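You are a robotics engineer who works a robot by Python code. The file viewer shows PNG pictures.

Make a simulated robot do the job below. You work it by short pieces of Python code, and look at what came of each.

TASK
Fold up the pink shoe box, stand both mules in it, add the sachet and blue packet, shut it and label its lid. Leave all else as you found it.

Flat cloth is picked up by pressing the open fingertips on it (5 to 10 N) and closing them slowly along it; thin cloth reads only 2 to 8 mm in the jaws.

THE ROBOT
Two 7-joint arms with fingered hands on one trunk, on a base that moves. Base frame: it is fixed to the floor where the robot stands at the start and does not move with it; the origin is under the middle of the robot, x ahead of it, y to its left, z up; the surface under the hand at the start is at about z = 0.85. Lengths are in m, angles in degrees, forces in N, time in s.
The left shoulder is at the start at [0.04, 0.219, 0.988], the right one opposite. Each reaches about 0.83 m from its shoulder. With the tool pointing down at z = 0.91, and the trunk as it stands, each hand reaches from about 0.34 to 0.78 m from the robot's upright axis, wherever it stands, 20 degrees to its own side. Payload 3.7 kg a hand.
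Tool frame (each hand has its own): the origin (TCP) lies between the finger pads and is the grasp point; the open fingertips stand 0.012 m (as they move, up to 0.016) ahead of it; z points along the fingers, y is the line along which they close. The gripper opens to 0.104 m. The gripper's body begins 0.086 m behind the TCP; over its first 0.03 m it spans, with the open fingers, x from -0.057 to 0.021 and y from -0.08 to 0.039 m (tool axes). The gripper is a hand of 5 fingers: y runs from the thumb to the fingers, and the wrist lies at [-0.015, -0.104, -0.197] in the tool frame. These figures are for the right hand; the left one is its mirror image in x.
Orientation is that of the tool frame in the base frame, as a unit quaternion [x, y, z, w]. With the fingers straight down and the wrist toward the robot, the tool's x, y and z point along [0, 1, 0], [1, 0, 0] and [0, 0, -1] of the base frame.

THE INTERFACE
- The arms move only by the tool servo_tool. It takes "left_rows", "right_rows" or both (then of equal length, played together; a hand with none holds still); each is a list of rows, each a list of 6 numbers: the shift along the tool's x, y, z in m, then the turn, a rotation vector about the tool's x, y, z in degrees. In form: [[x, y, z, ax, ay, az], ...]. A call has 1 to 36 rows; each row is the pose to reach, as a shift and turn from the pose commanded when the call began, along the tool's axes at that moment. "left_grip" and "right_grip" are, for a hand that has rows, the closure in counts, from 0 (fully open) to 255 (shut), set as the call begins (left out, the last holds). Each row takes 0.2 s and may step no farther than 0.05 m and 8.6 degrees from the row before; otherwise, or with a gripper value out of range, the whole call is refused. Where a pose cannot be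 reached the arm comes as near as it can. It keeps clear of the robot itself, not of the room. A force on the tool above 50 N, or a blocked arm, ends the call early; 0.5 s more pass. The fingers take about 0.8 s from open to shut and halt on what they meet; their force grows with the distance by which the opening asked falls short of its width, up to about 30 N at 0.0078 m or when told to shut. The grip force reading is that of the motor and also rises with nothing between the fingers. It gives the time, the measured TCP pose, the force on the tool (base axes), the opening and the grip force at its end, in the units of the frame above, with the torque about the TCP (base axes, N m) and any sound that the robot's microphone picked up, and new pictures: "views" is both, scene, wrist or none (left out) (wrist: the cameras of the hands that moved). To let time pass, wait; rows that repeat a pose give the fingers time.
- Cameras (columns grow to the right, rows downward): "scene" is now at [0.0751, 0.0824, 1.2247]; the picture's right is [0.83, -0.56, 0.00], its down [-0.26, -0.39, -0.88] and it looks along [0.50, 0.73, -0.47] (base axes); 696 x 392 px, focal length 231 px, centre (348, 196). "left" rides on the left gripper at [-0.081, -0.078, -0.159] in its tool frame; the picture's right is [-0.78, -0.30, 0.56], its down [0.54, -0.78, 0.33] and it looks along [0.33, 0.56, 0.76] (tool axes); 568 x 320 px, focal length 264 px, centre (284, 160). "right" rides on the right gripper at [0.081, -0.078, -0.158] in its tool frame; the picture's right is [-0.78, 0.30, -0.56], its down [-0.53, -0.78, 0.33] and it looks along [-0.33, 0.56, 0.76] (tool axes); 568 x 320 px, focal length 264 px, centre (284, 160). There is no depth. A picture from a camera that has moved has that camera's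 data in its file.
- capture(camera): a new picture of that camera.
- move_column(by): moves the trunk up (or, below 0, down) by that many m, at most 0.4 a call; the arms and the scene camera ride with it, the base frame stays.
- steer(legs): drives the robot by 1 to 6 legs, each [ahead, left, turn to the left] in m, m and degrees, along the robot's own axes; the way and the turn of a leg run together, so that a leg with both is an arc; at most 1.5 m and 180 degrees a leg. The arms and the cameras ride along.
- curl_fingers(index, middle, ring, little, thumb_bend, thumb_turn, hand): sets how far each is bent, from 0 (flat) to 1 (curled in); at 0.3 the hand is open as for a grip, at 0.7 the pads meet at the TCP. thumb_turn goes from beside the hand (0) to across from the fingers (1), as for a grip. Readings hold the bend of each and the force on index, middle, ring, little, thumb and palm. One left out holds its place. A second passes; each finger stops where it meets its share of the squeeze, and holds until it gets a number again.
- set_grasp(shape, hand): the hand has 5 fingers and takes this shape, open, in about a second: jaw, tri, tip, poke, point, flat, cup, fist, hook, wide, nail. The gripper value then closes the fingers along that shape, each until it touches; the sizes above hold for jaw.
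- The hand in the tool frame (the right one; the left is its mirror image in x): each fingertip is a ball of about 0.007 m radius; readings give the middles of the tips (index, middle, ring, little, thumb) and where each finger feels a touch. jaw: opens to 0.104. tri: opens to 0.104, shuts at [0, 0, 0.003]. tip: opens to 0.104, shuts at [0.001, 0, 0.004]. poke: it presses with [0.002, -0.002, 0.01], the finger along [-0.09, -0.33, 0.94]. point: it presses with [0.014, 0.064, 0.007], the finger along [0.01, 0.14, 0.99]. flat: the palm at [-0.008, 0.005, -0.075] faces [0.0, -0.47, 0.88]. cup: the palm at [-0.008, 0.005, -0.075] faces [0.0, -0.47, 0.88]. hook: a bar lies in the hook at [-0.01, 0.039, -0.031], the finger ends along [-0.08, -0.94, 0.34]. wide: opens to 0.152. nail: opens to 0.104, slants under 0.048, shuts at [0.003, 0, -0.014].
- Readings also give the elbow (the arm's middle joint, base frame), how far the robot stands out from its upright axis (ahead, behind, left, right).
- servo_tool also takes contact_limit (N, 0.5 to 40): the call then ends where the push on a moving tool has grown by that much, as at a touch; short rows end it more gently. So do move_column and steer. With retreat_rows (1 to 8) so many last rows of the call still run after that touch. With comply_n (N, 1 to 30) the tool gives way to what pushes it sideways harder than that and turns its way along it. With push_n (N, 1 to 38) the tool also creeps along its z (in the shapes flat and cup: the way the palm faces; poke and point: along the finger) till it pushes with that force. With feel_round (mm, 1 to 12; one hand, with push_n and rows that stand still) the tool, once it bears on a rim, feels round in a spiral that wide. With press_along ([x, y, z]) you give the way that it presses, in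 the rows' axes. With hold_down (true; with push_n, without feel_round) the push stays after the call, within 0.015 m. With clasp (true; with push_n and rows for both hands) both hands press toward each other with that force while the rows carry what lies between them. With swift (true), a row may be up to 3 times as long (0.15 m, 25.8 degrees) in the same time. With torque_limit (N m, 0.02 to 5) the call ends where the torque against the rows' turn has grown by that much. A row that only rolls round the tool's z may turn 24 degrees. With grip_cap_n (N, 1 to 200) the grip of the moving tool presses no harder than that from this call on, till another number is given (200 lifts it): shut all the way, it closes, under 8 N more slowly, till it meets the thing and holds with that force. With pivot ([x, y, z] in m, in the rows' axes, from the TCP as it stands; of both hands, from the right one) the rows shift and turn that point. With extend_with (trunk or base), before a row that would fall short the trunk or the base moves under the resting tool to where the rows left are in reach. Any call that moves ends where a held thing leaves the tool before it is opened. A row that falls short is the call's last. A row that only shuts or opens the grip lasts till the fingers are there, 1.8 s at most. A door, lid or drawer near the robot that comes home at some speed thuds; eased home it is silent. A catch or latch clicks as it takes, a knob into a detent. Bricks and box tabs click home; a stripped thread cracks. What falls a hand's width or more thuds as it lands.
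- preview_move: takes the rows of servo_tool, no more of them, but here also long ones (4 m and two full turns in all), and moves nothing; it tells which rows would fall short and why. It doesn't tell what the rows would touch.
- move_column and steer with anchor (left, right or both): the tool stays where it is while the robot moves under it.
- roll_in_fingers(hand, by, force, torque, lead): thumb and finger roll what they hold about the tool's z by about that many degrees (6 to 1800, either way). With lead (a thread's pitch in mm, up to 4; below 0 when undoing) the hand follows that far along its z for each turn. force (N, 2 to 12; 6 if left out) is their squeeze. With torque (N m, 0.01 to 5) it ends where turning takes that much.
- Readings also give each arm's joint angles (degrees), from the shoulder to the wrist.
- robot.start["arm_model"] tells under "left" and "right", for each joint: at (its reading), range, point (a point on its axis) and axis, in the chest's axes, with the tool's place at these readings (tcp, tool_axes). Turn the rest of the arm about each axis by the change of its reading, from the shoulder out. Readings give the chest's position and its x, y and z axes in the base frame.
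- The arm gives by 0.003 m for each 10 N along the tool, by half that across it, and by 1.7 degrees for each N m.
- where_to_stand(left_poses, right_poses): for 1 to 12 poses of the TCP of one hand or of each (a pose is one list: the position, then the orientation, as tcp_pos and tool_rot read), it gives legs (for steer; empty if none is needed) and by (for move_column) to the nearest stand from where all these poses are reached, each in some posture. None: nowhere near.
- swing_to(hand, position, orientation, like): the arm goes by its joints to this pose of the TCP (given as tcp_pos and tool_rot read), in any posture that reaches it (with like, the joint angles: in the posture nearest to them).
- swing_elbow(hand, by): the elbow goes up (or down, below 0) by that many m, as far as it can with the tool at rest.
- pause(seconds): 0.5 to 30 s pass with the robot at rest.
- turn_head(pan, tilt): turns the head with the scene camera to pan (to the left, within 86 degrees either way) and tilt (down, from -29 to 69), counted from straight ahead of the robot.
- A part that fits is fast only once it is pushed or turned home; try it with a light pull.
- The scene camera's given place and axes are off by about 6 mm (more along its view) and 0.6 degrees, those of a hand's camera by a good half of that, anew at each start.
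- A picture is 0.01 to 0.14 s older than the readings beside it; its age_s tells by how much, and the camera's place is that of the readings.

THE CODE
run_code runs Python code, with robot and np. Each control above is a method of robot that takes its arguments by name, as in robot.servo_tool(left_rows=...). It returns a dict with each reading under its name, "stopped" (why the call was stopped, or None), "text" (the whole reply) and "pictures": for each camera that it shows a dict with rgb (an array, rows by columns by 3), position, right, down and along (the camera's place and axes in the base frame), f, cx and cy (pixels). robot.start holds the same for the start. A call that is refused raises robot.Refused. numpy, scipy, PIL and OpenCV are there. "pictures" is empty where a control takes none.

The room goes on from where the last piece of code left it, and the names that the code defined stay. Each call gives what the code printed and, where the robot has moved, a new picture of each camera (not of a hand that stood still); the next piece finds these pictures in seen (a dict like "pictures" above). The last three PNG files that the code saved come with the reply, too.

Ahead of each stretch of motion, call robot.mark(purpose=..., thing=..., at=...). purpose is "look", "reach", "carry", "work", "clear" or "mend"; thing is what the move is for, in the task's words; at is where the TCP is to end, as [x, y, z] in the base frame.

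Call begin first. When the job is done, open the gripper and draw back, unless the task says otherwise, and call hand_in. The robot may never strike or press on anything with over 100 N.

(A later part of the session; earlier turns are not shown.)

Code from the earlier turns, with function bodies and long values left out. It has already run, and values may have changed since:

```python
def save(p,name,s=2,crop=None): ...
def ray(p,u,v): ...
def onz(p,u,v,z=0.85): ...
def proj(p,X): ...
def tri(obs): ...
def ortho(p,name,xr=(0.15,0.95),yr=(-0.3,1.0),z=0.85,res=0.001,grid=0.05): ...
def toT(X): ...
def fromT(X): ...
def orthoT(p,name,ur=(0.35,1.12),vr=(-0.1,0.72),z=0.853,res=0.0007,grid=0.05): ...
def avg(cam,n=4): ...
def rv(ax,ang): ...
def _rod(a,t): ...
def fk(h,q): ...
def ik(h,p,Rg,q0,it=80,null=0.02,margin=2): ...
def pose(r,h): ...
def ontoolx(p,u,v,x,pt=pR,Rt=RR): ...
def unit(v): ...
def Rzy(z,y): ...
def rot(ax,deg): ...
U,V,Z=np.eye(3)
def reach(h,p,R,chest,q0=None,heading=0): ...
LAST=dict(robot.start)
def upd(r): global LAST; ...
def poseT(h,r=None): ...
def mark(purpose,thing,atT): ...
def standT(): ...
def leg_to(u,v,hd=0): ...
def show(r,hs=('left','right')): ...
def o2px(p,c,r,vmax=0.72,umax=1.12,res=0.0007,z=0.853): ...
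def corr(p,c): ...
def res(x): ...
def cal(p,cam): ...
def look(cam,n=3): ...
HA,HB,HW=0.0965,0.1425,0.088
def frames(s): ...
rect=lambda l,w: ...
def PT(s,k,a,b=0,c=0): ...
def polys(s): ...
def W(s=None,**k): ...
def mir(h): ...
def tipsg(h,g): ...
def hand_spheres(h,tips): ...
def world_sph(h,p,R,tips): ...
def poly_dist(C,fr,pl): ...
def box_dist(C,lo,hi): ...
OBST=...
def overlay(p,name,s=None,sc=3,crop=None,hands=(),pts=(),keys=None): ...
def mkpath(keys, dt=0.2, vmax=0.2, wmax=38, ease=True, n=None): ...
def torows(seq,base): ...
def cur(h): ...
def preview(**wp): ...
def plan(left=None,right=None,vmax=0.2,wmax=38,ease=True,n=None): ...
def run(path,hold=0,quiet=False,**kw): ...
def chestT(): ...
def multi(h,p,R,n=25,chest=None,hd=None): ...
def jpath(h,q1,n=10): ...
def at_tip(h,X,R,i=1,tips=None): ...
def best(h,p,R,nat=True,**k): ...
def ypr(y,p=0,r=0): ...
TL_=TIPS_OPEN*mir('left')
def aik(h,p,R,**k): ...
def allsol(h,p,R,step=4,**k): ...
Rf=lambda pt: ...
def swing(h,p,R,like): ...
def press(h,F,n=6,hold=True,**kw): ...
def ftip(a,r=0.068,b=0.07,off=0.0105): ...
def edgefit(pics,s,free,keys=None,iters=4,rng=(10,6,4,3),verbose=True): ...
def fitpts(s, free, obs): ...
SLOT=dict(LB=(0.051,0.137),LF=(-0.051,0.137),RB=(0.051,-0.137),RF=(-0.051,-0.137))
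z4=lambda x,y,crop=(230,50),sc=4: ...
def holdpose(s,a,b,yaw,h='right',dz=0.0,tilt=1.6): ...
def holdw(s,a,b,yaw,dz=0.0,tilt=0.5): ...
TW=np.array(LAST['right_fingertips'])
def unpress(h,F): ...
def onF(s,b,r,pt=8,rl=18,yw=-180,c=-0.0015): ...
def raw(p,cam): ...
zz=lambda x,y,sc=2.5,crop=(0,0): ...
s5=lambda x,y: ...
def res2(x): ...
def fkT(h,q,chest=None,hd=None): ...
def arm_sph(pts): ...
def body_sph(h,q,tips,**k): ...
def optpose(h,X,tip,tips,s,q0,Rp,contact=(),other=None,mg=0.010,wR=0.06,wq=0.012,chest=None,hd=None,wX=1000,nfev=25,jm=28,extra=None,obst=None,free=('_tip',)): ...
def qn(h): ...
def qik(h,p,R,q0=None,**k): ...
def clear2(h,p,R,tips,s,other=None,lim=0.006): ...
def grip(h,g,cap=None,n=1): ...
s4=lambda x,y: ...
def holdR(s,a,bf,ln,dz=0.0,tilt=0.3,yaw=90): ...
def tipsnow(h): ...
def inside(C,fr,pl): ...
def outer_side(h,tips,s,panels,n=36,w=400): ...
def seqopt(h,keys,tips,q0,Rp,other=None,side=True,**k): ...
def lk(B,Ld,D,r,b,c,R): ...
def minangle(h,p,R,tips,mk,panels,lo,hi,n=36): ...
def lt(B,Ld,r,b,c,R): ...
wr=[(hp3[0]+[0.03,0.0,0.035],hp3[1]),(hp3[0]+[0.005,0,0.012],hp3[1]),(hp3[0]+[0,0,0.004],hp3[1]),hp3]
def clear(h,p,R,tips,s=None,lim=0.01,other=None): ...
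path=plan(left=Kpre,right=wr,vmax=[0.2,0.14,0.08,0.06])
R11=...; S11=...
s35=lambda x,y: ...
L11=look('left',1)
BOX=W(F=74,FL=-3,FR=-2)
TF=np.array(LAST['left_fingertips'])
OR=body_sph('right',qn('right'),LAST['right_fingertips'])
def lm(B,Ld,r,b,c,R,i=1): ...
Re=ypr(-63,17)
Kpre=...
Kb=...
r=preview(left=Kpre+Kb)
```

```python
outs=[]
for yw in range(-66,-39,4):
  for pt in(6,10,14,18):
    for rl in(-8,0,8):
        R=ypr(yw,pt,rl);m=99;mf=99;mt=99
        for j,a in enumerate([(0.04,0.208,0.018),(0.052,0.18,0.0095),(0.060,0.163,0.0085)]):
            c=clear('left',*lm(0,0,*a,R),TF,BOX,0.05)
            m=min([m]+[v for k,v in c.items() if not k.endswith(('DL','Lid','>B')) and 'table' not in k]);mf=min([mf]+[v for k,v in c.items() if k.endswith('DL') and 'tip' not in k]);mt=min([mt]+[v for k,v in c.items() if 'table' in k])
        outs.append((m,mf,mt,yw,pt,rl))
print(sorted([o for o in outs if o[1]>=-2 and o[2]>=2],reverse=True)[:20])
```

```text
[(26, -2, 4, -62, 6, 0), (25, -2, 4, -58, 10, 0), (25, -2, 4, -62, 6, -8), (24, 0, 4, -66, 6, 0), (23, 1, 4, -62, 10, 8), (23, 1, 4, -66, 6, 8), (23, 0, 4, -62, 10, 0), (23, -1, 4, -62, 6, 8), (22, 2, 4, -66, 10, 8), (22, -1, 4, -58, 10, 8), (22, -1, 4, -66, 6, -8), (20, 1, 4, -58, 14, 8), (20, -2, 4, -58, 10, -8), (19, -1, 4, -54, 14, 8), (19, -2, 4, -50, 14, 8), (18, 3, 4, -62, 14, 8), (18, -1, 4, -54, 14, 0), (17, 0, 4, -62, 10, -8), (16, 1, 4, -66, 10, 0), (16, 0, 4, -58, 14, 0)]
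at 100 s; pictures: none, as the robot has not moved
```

```python
Re=ypr(-61,11,6)
Kpre=[lm(0,0,0.02,0.195,0.10,ypr(-70,11,3)),lm(0,0,0.032,0.213,0.058,Re),lm(0,0,0.04,0.208,0.018,Re),lm(0,0,0.052,0.18,0.0098,Re),lm(0,0,0.060,0.162,0.009,Re)]
Kb[:3]=[lm(0,0,0.061,0.157,0.030,ypr(-62,15,6)),lm(15,0,0.061,0.139,-0.011,ypr(-65,18,4)),lm(27,2,0.061,0.119,-0.012,ypr(-70,17,2))]
path=plan(left=Kpre,vmax=[0.15,0.14,0.1,0.07,0.05])
print([clear('left',*a,TF,BOX,0.012) for a in path['left']])
print([{k:v for k,v in clear('left',*a,TF,None,0.02).items()} for a in Kb[:3]])
mark('mend','lid of the pink shoe box',Kpre[-1][0])
r=run(path)
mark('work','back wall of the pink shoe box',Kb[-1][0])
r=run(plan(left=Kb[:3],vmax=0.05));show(r,['right'])
S12=look('scene',1);R12=look('right',1);overlay(S12,'a.png',W(BOX,B=30,Lid=2),sc=3.5,crop=(130,40,530,330));overlay(R12,'b.png',W(BOX,B=30,Lid=2),sc=2.5)
```

```text
[{}, {}, {}, {}, {}, {}, {}, {}, {'idx_tip>DL': 11, 'idx_tip>table': 9, 'mid_tip>table': 9}, {'idx>DL': 11, 'idx_tip>DL': 6, 'mid>DL': 10, 'mid_tip>DL': 9, 'idx_tip>table': 7, 'mid_tip>table': 5}, {'idx>DL': 3, 'idx_tip>DL': 1, 'mid>DL': 5, 'mid_tip>DL': 4, 'ring>DL': 10, 'ring_tip>DL': 10, 'idx_tip>table': 7, 'mid_tip>table': 5}, {'idx>DL': 0, 'idx_tip>DL': -1, 'mid>DL': 3, 'mid_tip>DL': 2, 'ring>DL': 8, 'ring_tip>DL': 8, 'lit_tip>DL': 11, 'idx_tip>table': 7, 'mid_tip>table': 5, 'ring_tip>table': 11}]
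[{}, {}, {}]
t 102.8 stopped None []
  left p [0.675  0.6677 0.8281] z [ 0.19 -0.12 -0.98] y [ 0.48 -0.86  0.19] F [-0.   0.2 -1.2] open 0.1645 ff [0.0, 0.6, 0.0, 0.0, 0.0, 0.0] q [67.9, 47.1, -80.3, 66.8, 118.0, -42.4, -63.7]
  >> ['left_touch: [-, [0.0081, 0.0871, -0.044], -, -, -]', 'right_touch: [[0.0063, 0.0813, -0.009], [-0.0071, 0.0876, -0.0074], -, -, [0.0013, -0.084, -0.0102]]', "left joints allow a turn about the tool's z of: [50.0, -20.0]"]
t 105.2 stopped None []
  left p [0.6764 0.6284 0.8699] z [ 0.13 -0.26 -0.96] y [ 0.33 -0.9   0.29] F [ 0.4  2.  -0.3] open 0.1643 ff [0.0, 0.0, 1.4, 0.1, 0.0, 0.1] q [69.6, 41.7, -75.2, 59.4, 126.8, -55.0, -73.1]
  >> ['left_touch: [-, -, [0.0288, 0.0987, -0.0161], -, -]', 'right_touch: [[0.0072, 0.0822, -0.0087], [-0.0073, 0.087, -0.0068], -, -, [0.0012, -0.0841, -0.0102]]', "left joints allow a turn about the tool's z of: [30.0, -30.0]"]
t 105.2 stopped None []
  right p [0.4593 0.2406 0.844 ] z [ 0.15  0.02 -0.99] y [-0.03  1.    0.02] F [-3.4 -2.8 21.5] open 0.1519 ff [0.8, 10.8, 0.0, 0.1, 10.3, 0.0] q [51.2, 64.1, -64.7, 114.4, 96.0, -56.0, -55.8]
at 105 s; pictures: scene, left, a.png, b.png
```

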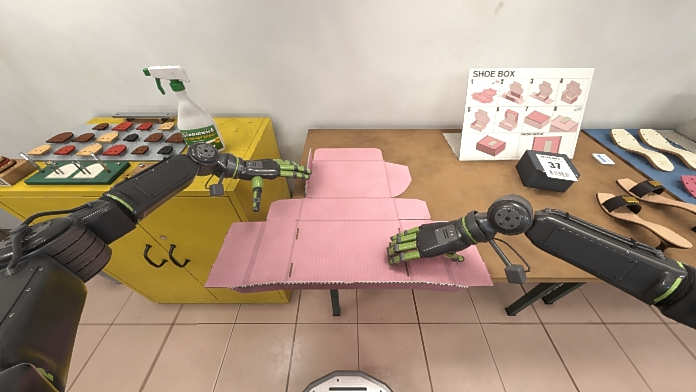

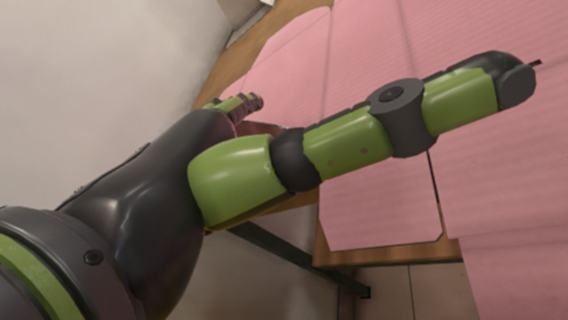

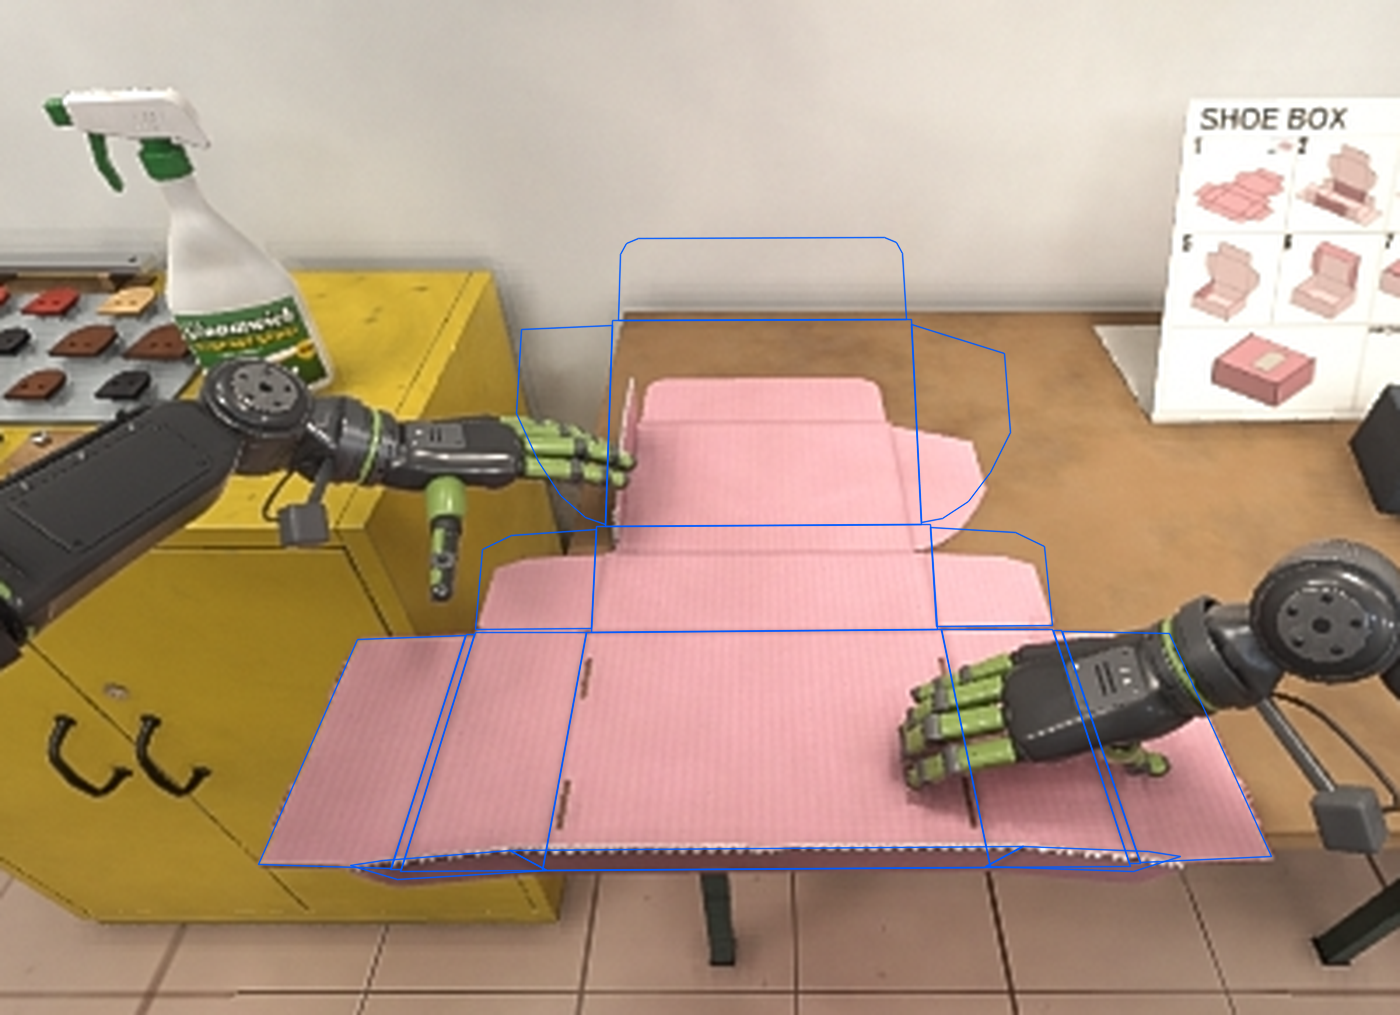

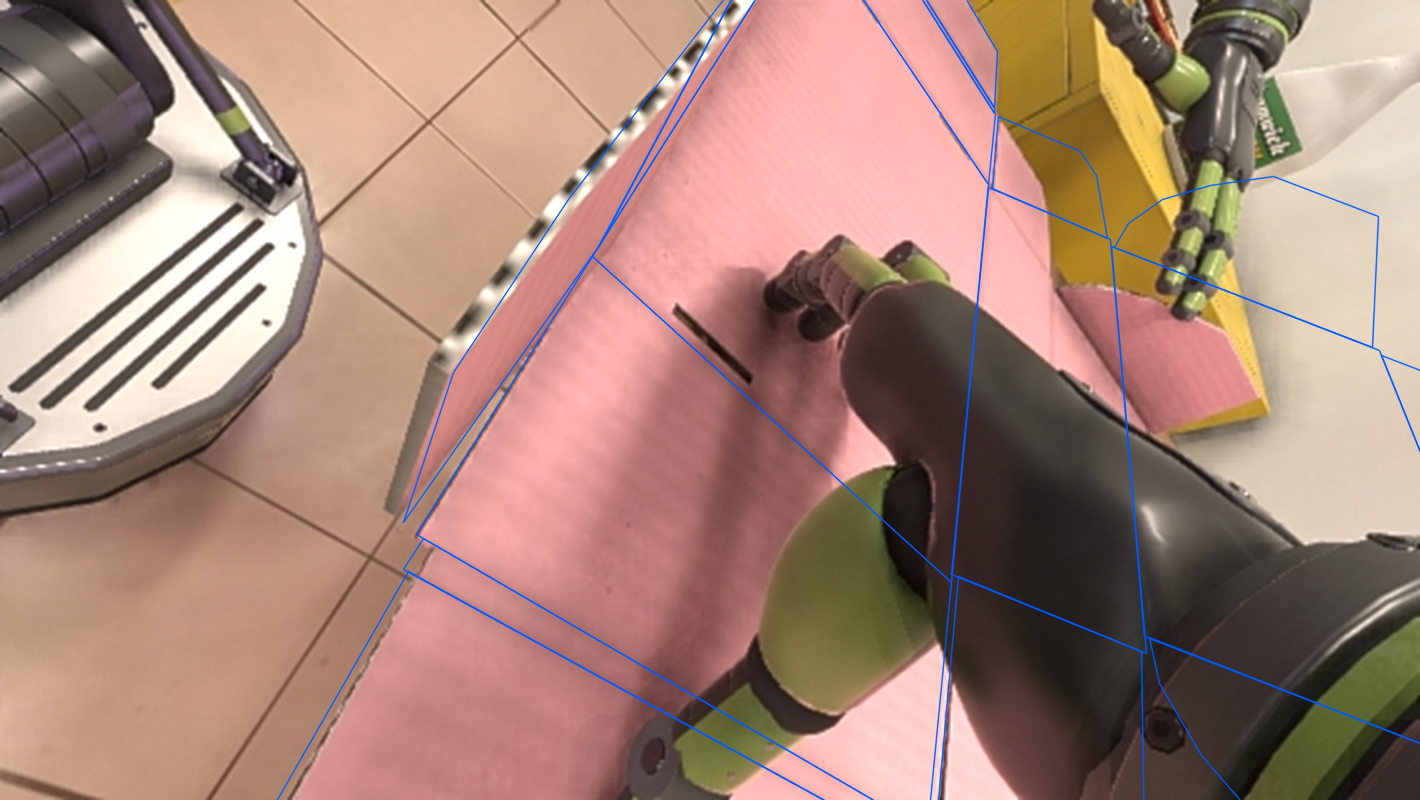

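```python
def onD(B,Ld,lean,pt=8,r=0.097,d=0.052,D=82,c=-0.0015):
    s=W(BOX,B=B,Lid=Ld,DL=D);return (PT(s,'DL',d,r,c),rot(Z,BOX['yaw'])@rot(V,-lean)@ypr(-90,pt))
TS=tipsg('left',245)
arc=[(0,0,30),(15,0,33),(35,0,38),(55,0,44),(75,0,50),(92,0,54)]
for B,Ld,ln in arc:
    p,R=onD(B,Ld,ln);print(B,p.round(3),{k:v for k,v in clear2('left',p,R,TS,W(BOX,B=B,Lid=Ld,DL=82),OR,0.015).items() if not k.endswith('DL')},best('left',p,R)[:2])
g0=onD(0,0,30);BOX['DL']=47
pl,Rl=cur('left')
hov=(g0[0]+[-0.035,0.028,0.075],g0[1]);low=(g0[0]+[-0.003,0.022,-0.002],g0[1])
wl=[(pl+[-0.012,0.012,0.04],Rl),((pl+hov[0])/2+[-0.01,0.02,0.05],rot(V,-15)@ypr(-80,12)),hov]
print(clear('left',*hov,TL_,BOX,0.02),clear('left',*low,TL_,BOX,0.02))
r=preview(left=wl+[low,g0]+[onD(*a) for a in arc[1:]])
```

```text
0 [0.768 0.568 0.904] {} (36, array([  75.,   22.,  -68.,   38.,  113.,  -59., -102.]))
15 [0.748 0.568 0.95 ] {} (53, array([ 75.,  30., -66.,  56., 108., -56., -92.]))
35 [0.705 0.567 1.001] {} (62, array([ 74.,  40., -62.,  78., 100., -53., -79.]))
55 [0.647 0.567 1.033] {} (45, array([ 75.,  52., -65.,  99.,  95., -46., -68.]))
75 [0.581 0.567 1.044] {} (26, array([ 77.,  63., -70., 118.,  86., -37., -56.]))
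92 [0.525 0.566 1.036] {} (11, array([ 66.,  70., -62., 133.,  72., -35., -46.]))
{} {}
every row is in reach
left fingertips at the last pose, as now bent (base frame): [[0.243, 0.642, 1.046], [0.259, 0.637, 1.06], [0.267, 0.652, 1.08], [0.26, 0.672, 1.103], [0.095, 0.729, 0.996]]
at 105 s; pictures: scene
```

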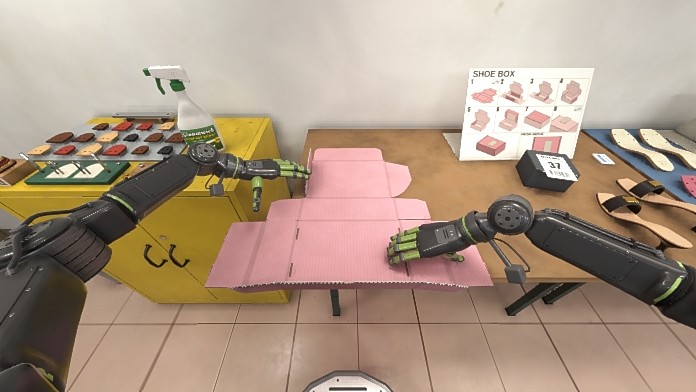

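```python
mark('mend','lid flap of the pink shoe box',hov[0])
r=run(plan(left=wl,vmax=0.11),left_grip=0,grip_cap_n=18);print(r['left_fingertips'],r['left_bend'])
S13=look('scene',1);R13=look('right',1);L13=look('left',1);overlay(L13,'a.png',BOX,sc=2.5);overlay(R13,'b.png',BOX,sc=2.5)
```

```text
t 107.7 stopped None []
  left p [0.731  0.5954 0.9794] z [ 0.5  -0.14 -0.86] y [-0.07 -0.99  0.12] F [-0.2 -0.1 -0.2] open 0.103 ff [0.1, 0.0, 0.1, 0.0, 0.0, 0.0] q [82.1, 36.3, -75.0, 59.9, 116.9, -57.8, -89.6]
  >> ['right_touch: [[0.0072, 0.0817, -0.0085], [-0.007, 0.0867, -0.0069], -, -, [0.0016, -0.0844, -0.0106]]', "left joints allow a turn about the tool's z of: [60.0, -40.0]"]
[[-0.0066, 0.057, 0.0033], [0.01, 0.0593, 0.0039], [0.0271, 0.0595, 0.0004], [0.0428, 0.0574, -0.0188], [-0.0004, -0.0604, 0.0024]] [0.31, 0.3, 0.3, 0.3, 0.3, 0.97]
at 108 s; pictures: scene, left, a.png, b.png
```

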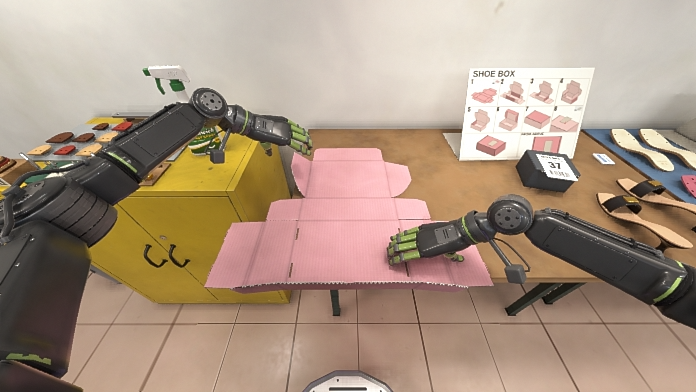

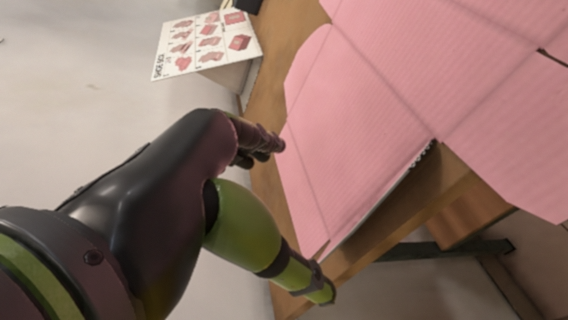

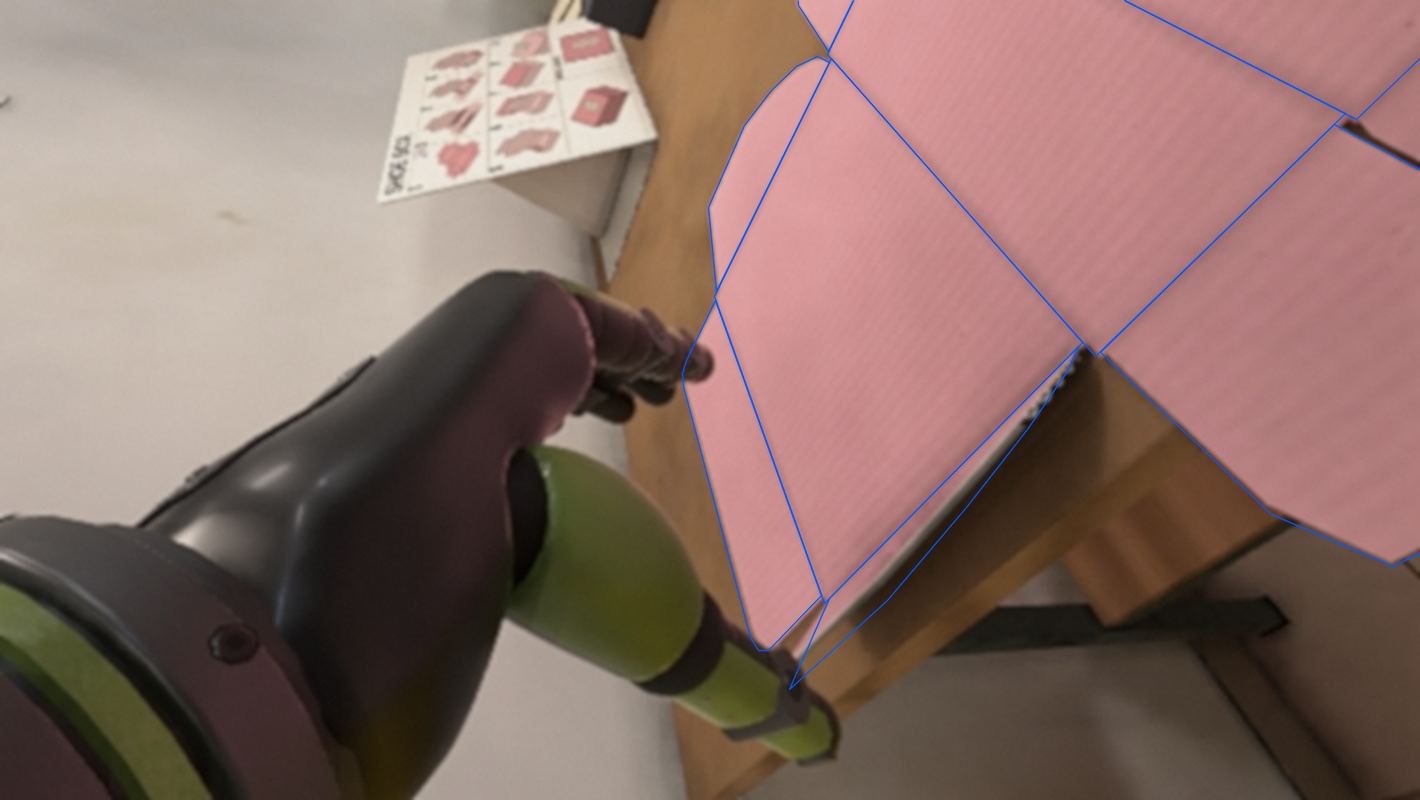

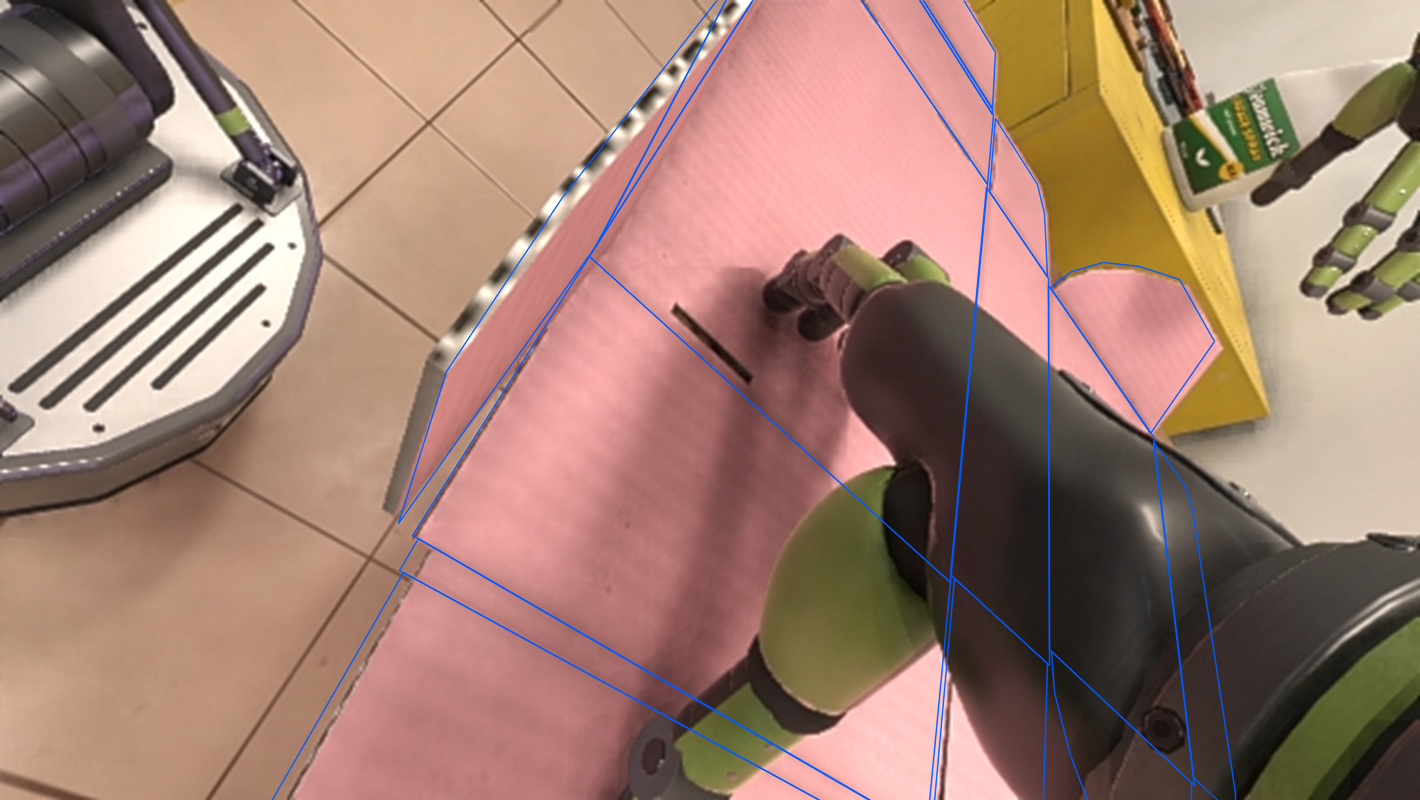

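```python
BOX['DL']=54
mark('reach','lid flap of the pink shoe box',g0[0])
r=run(plan(left=[(g0[0]+[-0.006,0.018,0.012],g0[1]),(g0[0]+[0,0.008,0],g0[1]),g0],vmax=0.09),left_grip=70)
r=grip('left',255,cap=20)
r=upd(robot.servo_tool(right_rows=[[0,0,0,0.5,0,0]]+[[0,0,0,0.8,0,0]]*2,push_n=25,hold_down=True));show(r,['right'])
if LAST['left_finger forces'][4]>5:
    mark('work','back wall of the pink shoe box',onD(*arc[-1])[0])
    r=run(plan(left=[onD(*a) for a in arc[1:3]],vmax=0.07),hold=2);show(r,['right'])
    S14=look('scene',1);R14=look('right',1);overlay(S14,'a.png',W(BOX,B=35,DL=82),sc=3.5,crop=(130,40,530,330));overlay(R14,'b.png',W(BOX,B=35,DL=82),sc=2.5)
```

```text
t 110.2 stopped None []
  left p [0.7672 0.5672 0.9032] z [ 0.5  -0.14 -0.86] y [-0.07 -0.99  0.12] F [0.4 0.6 0.5] open 0.074 ff [0.1, 0.0, 0.0, 0.0, 0.0, 0.0] q [75.9, 23.8, -71.6, 40.6, 116.7, -56.9, -101.9]
  >> ['right_touch: [[0.0066, 0.0832, -0.0084], [-0.007, 0.0867, -0.0054], -, -, [0.001, -0.0846, -0.0107]]', "left joints allow a turn about the tool's z of: [20.0, -40.0]"]
t 113.7 stopped None []
  left p [0.7673 0.5685 0.9054] z [ 0.5  -0.14 -0.86] y [-0.07 -0.99  0.12] F [-0.   0.1  2.9] open 0.0017 ff [13.0, 2.3, 0.0, 0.0, 14.5, 0.0] q [76.0, 23.9, -71.6, 41.0, 116.7, -56.8, -101.7]
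    20.2 [[-0.0049, -0.0036, 0.0022], [0.0103, -0.0051, 0.0018], [0.0276, -0.0008, 0.0007], [0.0434, 0.0389, -0.0125], [-0.0011, -0.0173, 0.0015]] [[-0.0065, -0.0083, 0.0014], [0.0086, -0.0108, 0.0032], None, None, [0.0002, -0.0114, 0.0017]]
t 114.7 stopped None []
  right p [0.4602 0.2399 0.8435] z [ 0.15  0.02 -0.99] y [-0.03  1.    0.02] F [-1.2 -3.8 25.1] open 0.1514 ff [1.7, 13.9, 0.0, 0.0, 10.4, 0.0] q [51.3, 63.9, -64.7, 114.4, 95.7, -56.1, -55.8]
t 117.6 stopped None []
  left p [0.7035 0.5683 0.9995] z [ 0.61 -0.14 -0.78] y [-0.08 -0.99  0.11] F [ 0.4 -1.2 -3.1] open 0.0011 ff [7.8, 6.2, 0.1, 0.1, 14.5, 0.1] q [82.5, 43.3, -77.2, 79.4, 110.1, -45.8, -80.5]
  >> ['left_mean force: [0.87, -0.34, -3.32]', 'left_touch: [[-0.0051, -0.0082, 0.0019], [0.0103, -0.009, 0.0018], -, -, [-0.0008, -0.0111, 0.0007]]', 'right_mean force: [-0.64, -3.19, 24.61]', 'right_touch: [[0.0057, 0.0827, -0.009], [-0.0073, 0.0879, -0.007], -, -, [0.0, -0.0833, -0.0102]]', "left joints allow a turn about the tool's z of: [130.0, -20.0]"]
t 117.6 stopped None []
  right p [0.4605 0.2421 0.8445] z [ 0.15  0.02 -0.99] y [-0.04  1.    0.02] F [-1.8 -3.7 24.7] open 0.1514 ff [1.2, 14.3, 0.0, 0.1, 8.8, 0.0] q [51.3, 63.9, -64.5, 114.3, 96.4, -56.4, -56.7]
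at 118 s; pictures: scene, left, a.png, b.png
```

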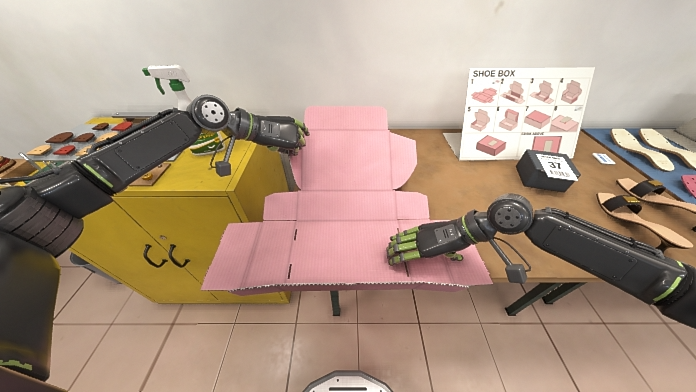

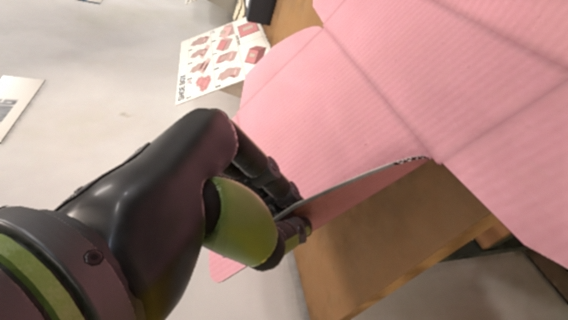

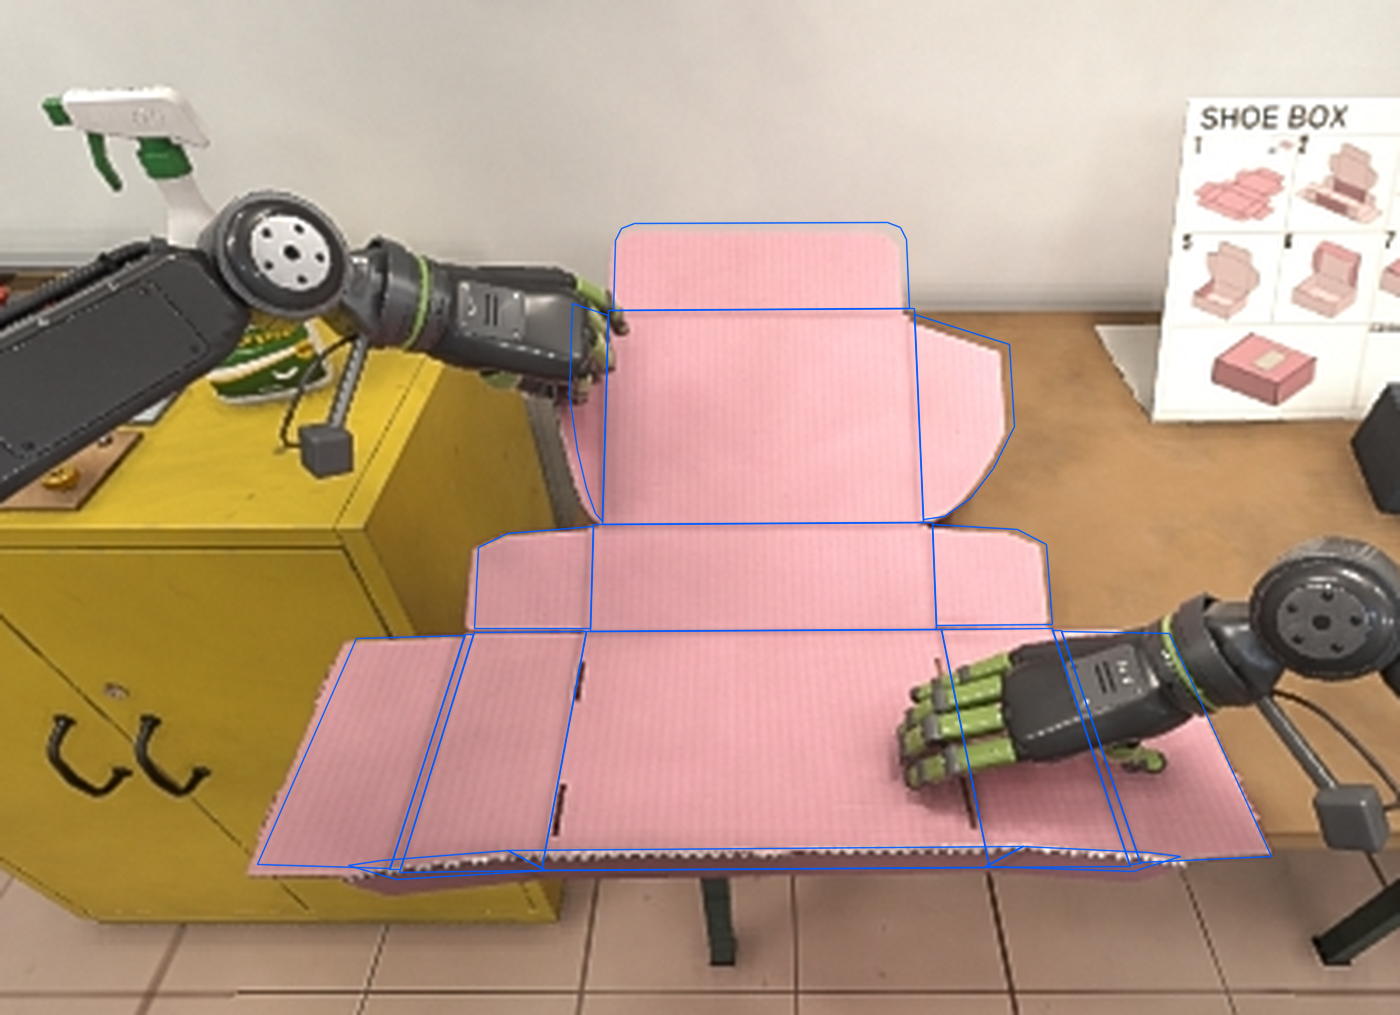

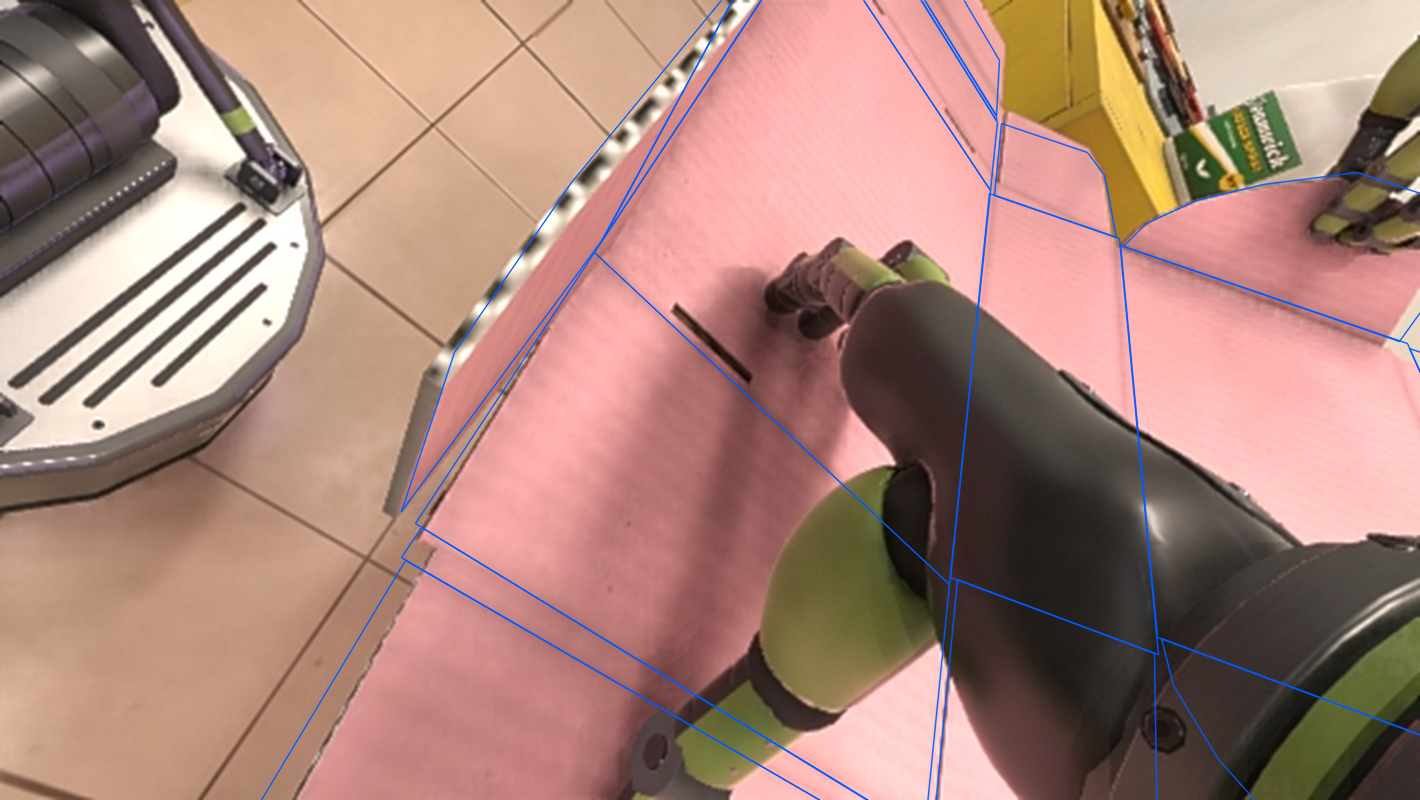

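```python
arc2=[(55,0,43),(75,0,48),(96,0,52)]
wl=[onD(*a,pt=11,r=0.095) for a in arc2]
r=preview(left=wl)
if 'fall short' not in r['text']:
    r=run(plan(left=wl,vmax=0.08),hold=2);show(r,['right'])
    S15=look('scene',1);R15=look('right',1);overlay(S15,'a.png',W(BOX,B=96,DL=80),sc=3.5,crop=(130,10,530,330));overlay(R15,'b.png',W(BOX,B=96,DL=80),sc=2.5)
```

```text
every row is in reach
left fingertips at the last pose, as now bent (base frame): [[0.221, 0.732, 1.024], [0.23, 0.736, 1.036], [0.239, 0.738, 1.051], [0.248, 0.706, 1.075], [0.22, 0.746, 1.025]]
t 121.0 stopped None []
  left p [0.5097 0.5675 1.0313] z [ 0.77 -0.19 -0.6 ] y [-0.15 -0.98  0.12] F [ 1.3 -0.7  3.9] open 0.0002 ff [7.0, 7.6, 2.9, 0.0, 16.7, 0.1] q [78.3, 74.3, -77.4, 133.5, 79.9, -27.8, -50.4]
  >> ['left_mean force: [1.57, -0.67, 2.69]', 'left_touch: [[-0.004, -0.0109, 0.0009], [0.012, -0.0075, 0.0019], [0.0279, -0.0044, 0.0005], -, [0.0022, -0.0131, 0.0018]]', 'right_mean force: [0.42, -2.07, 23.63]', 'right_touch: [[0.0066, 0.0816, -0.0091], [-0.0071, 0.0865, -0.0066], -, -, [-0.0001, -0.0844, -0.0103]]', "left joints allow a turn about the tool's z of: [210.0, -10.0]"]
t 121.0 stopped None []
  right p [0.4598 0.2417 0.8447] z [ 0.16  0.03 -0.99] y [-0.05  1.    0.02] F [-0.5 -1.2 23.3] open 0.152 ff [1.1, 14.0, 0.1, 0.0, 8.3, 0.0] q [51.1, 63.5, -64.8, 113.8, 96.1, -56.3, -57.1]
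at 121 s; pictures: scene, left, a.png, b.png
```

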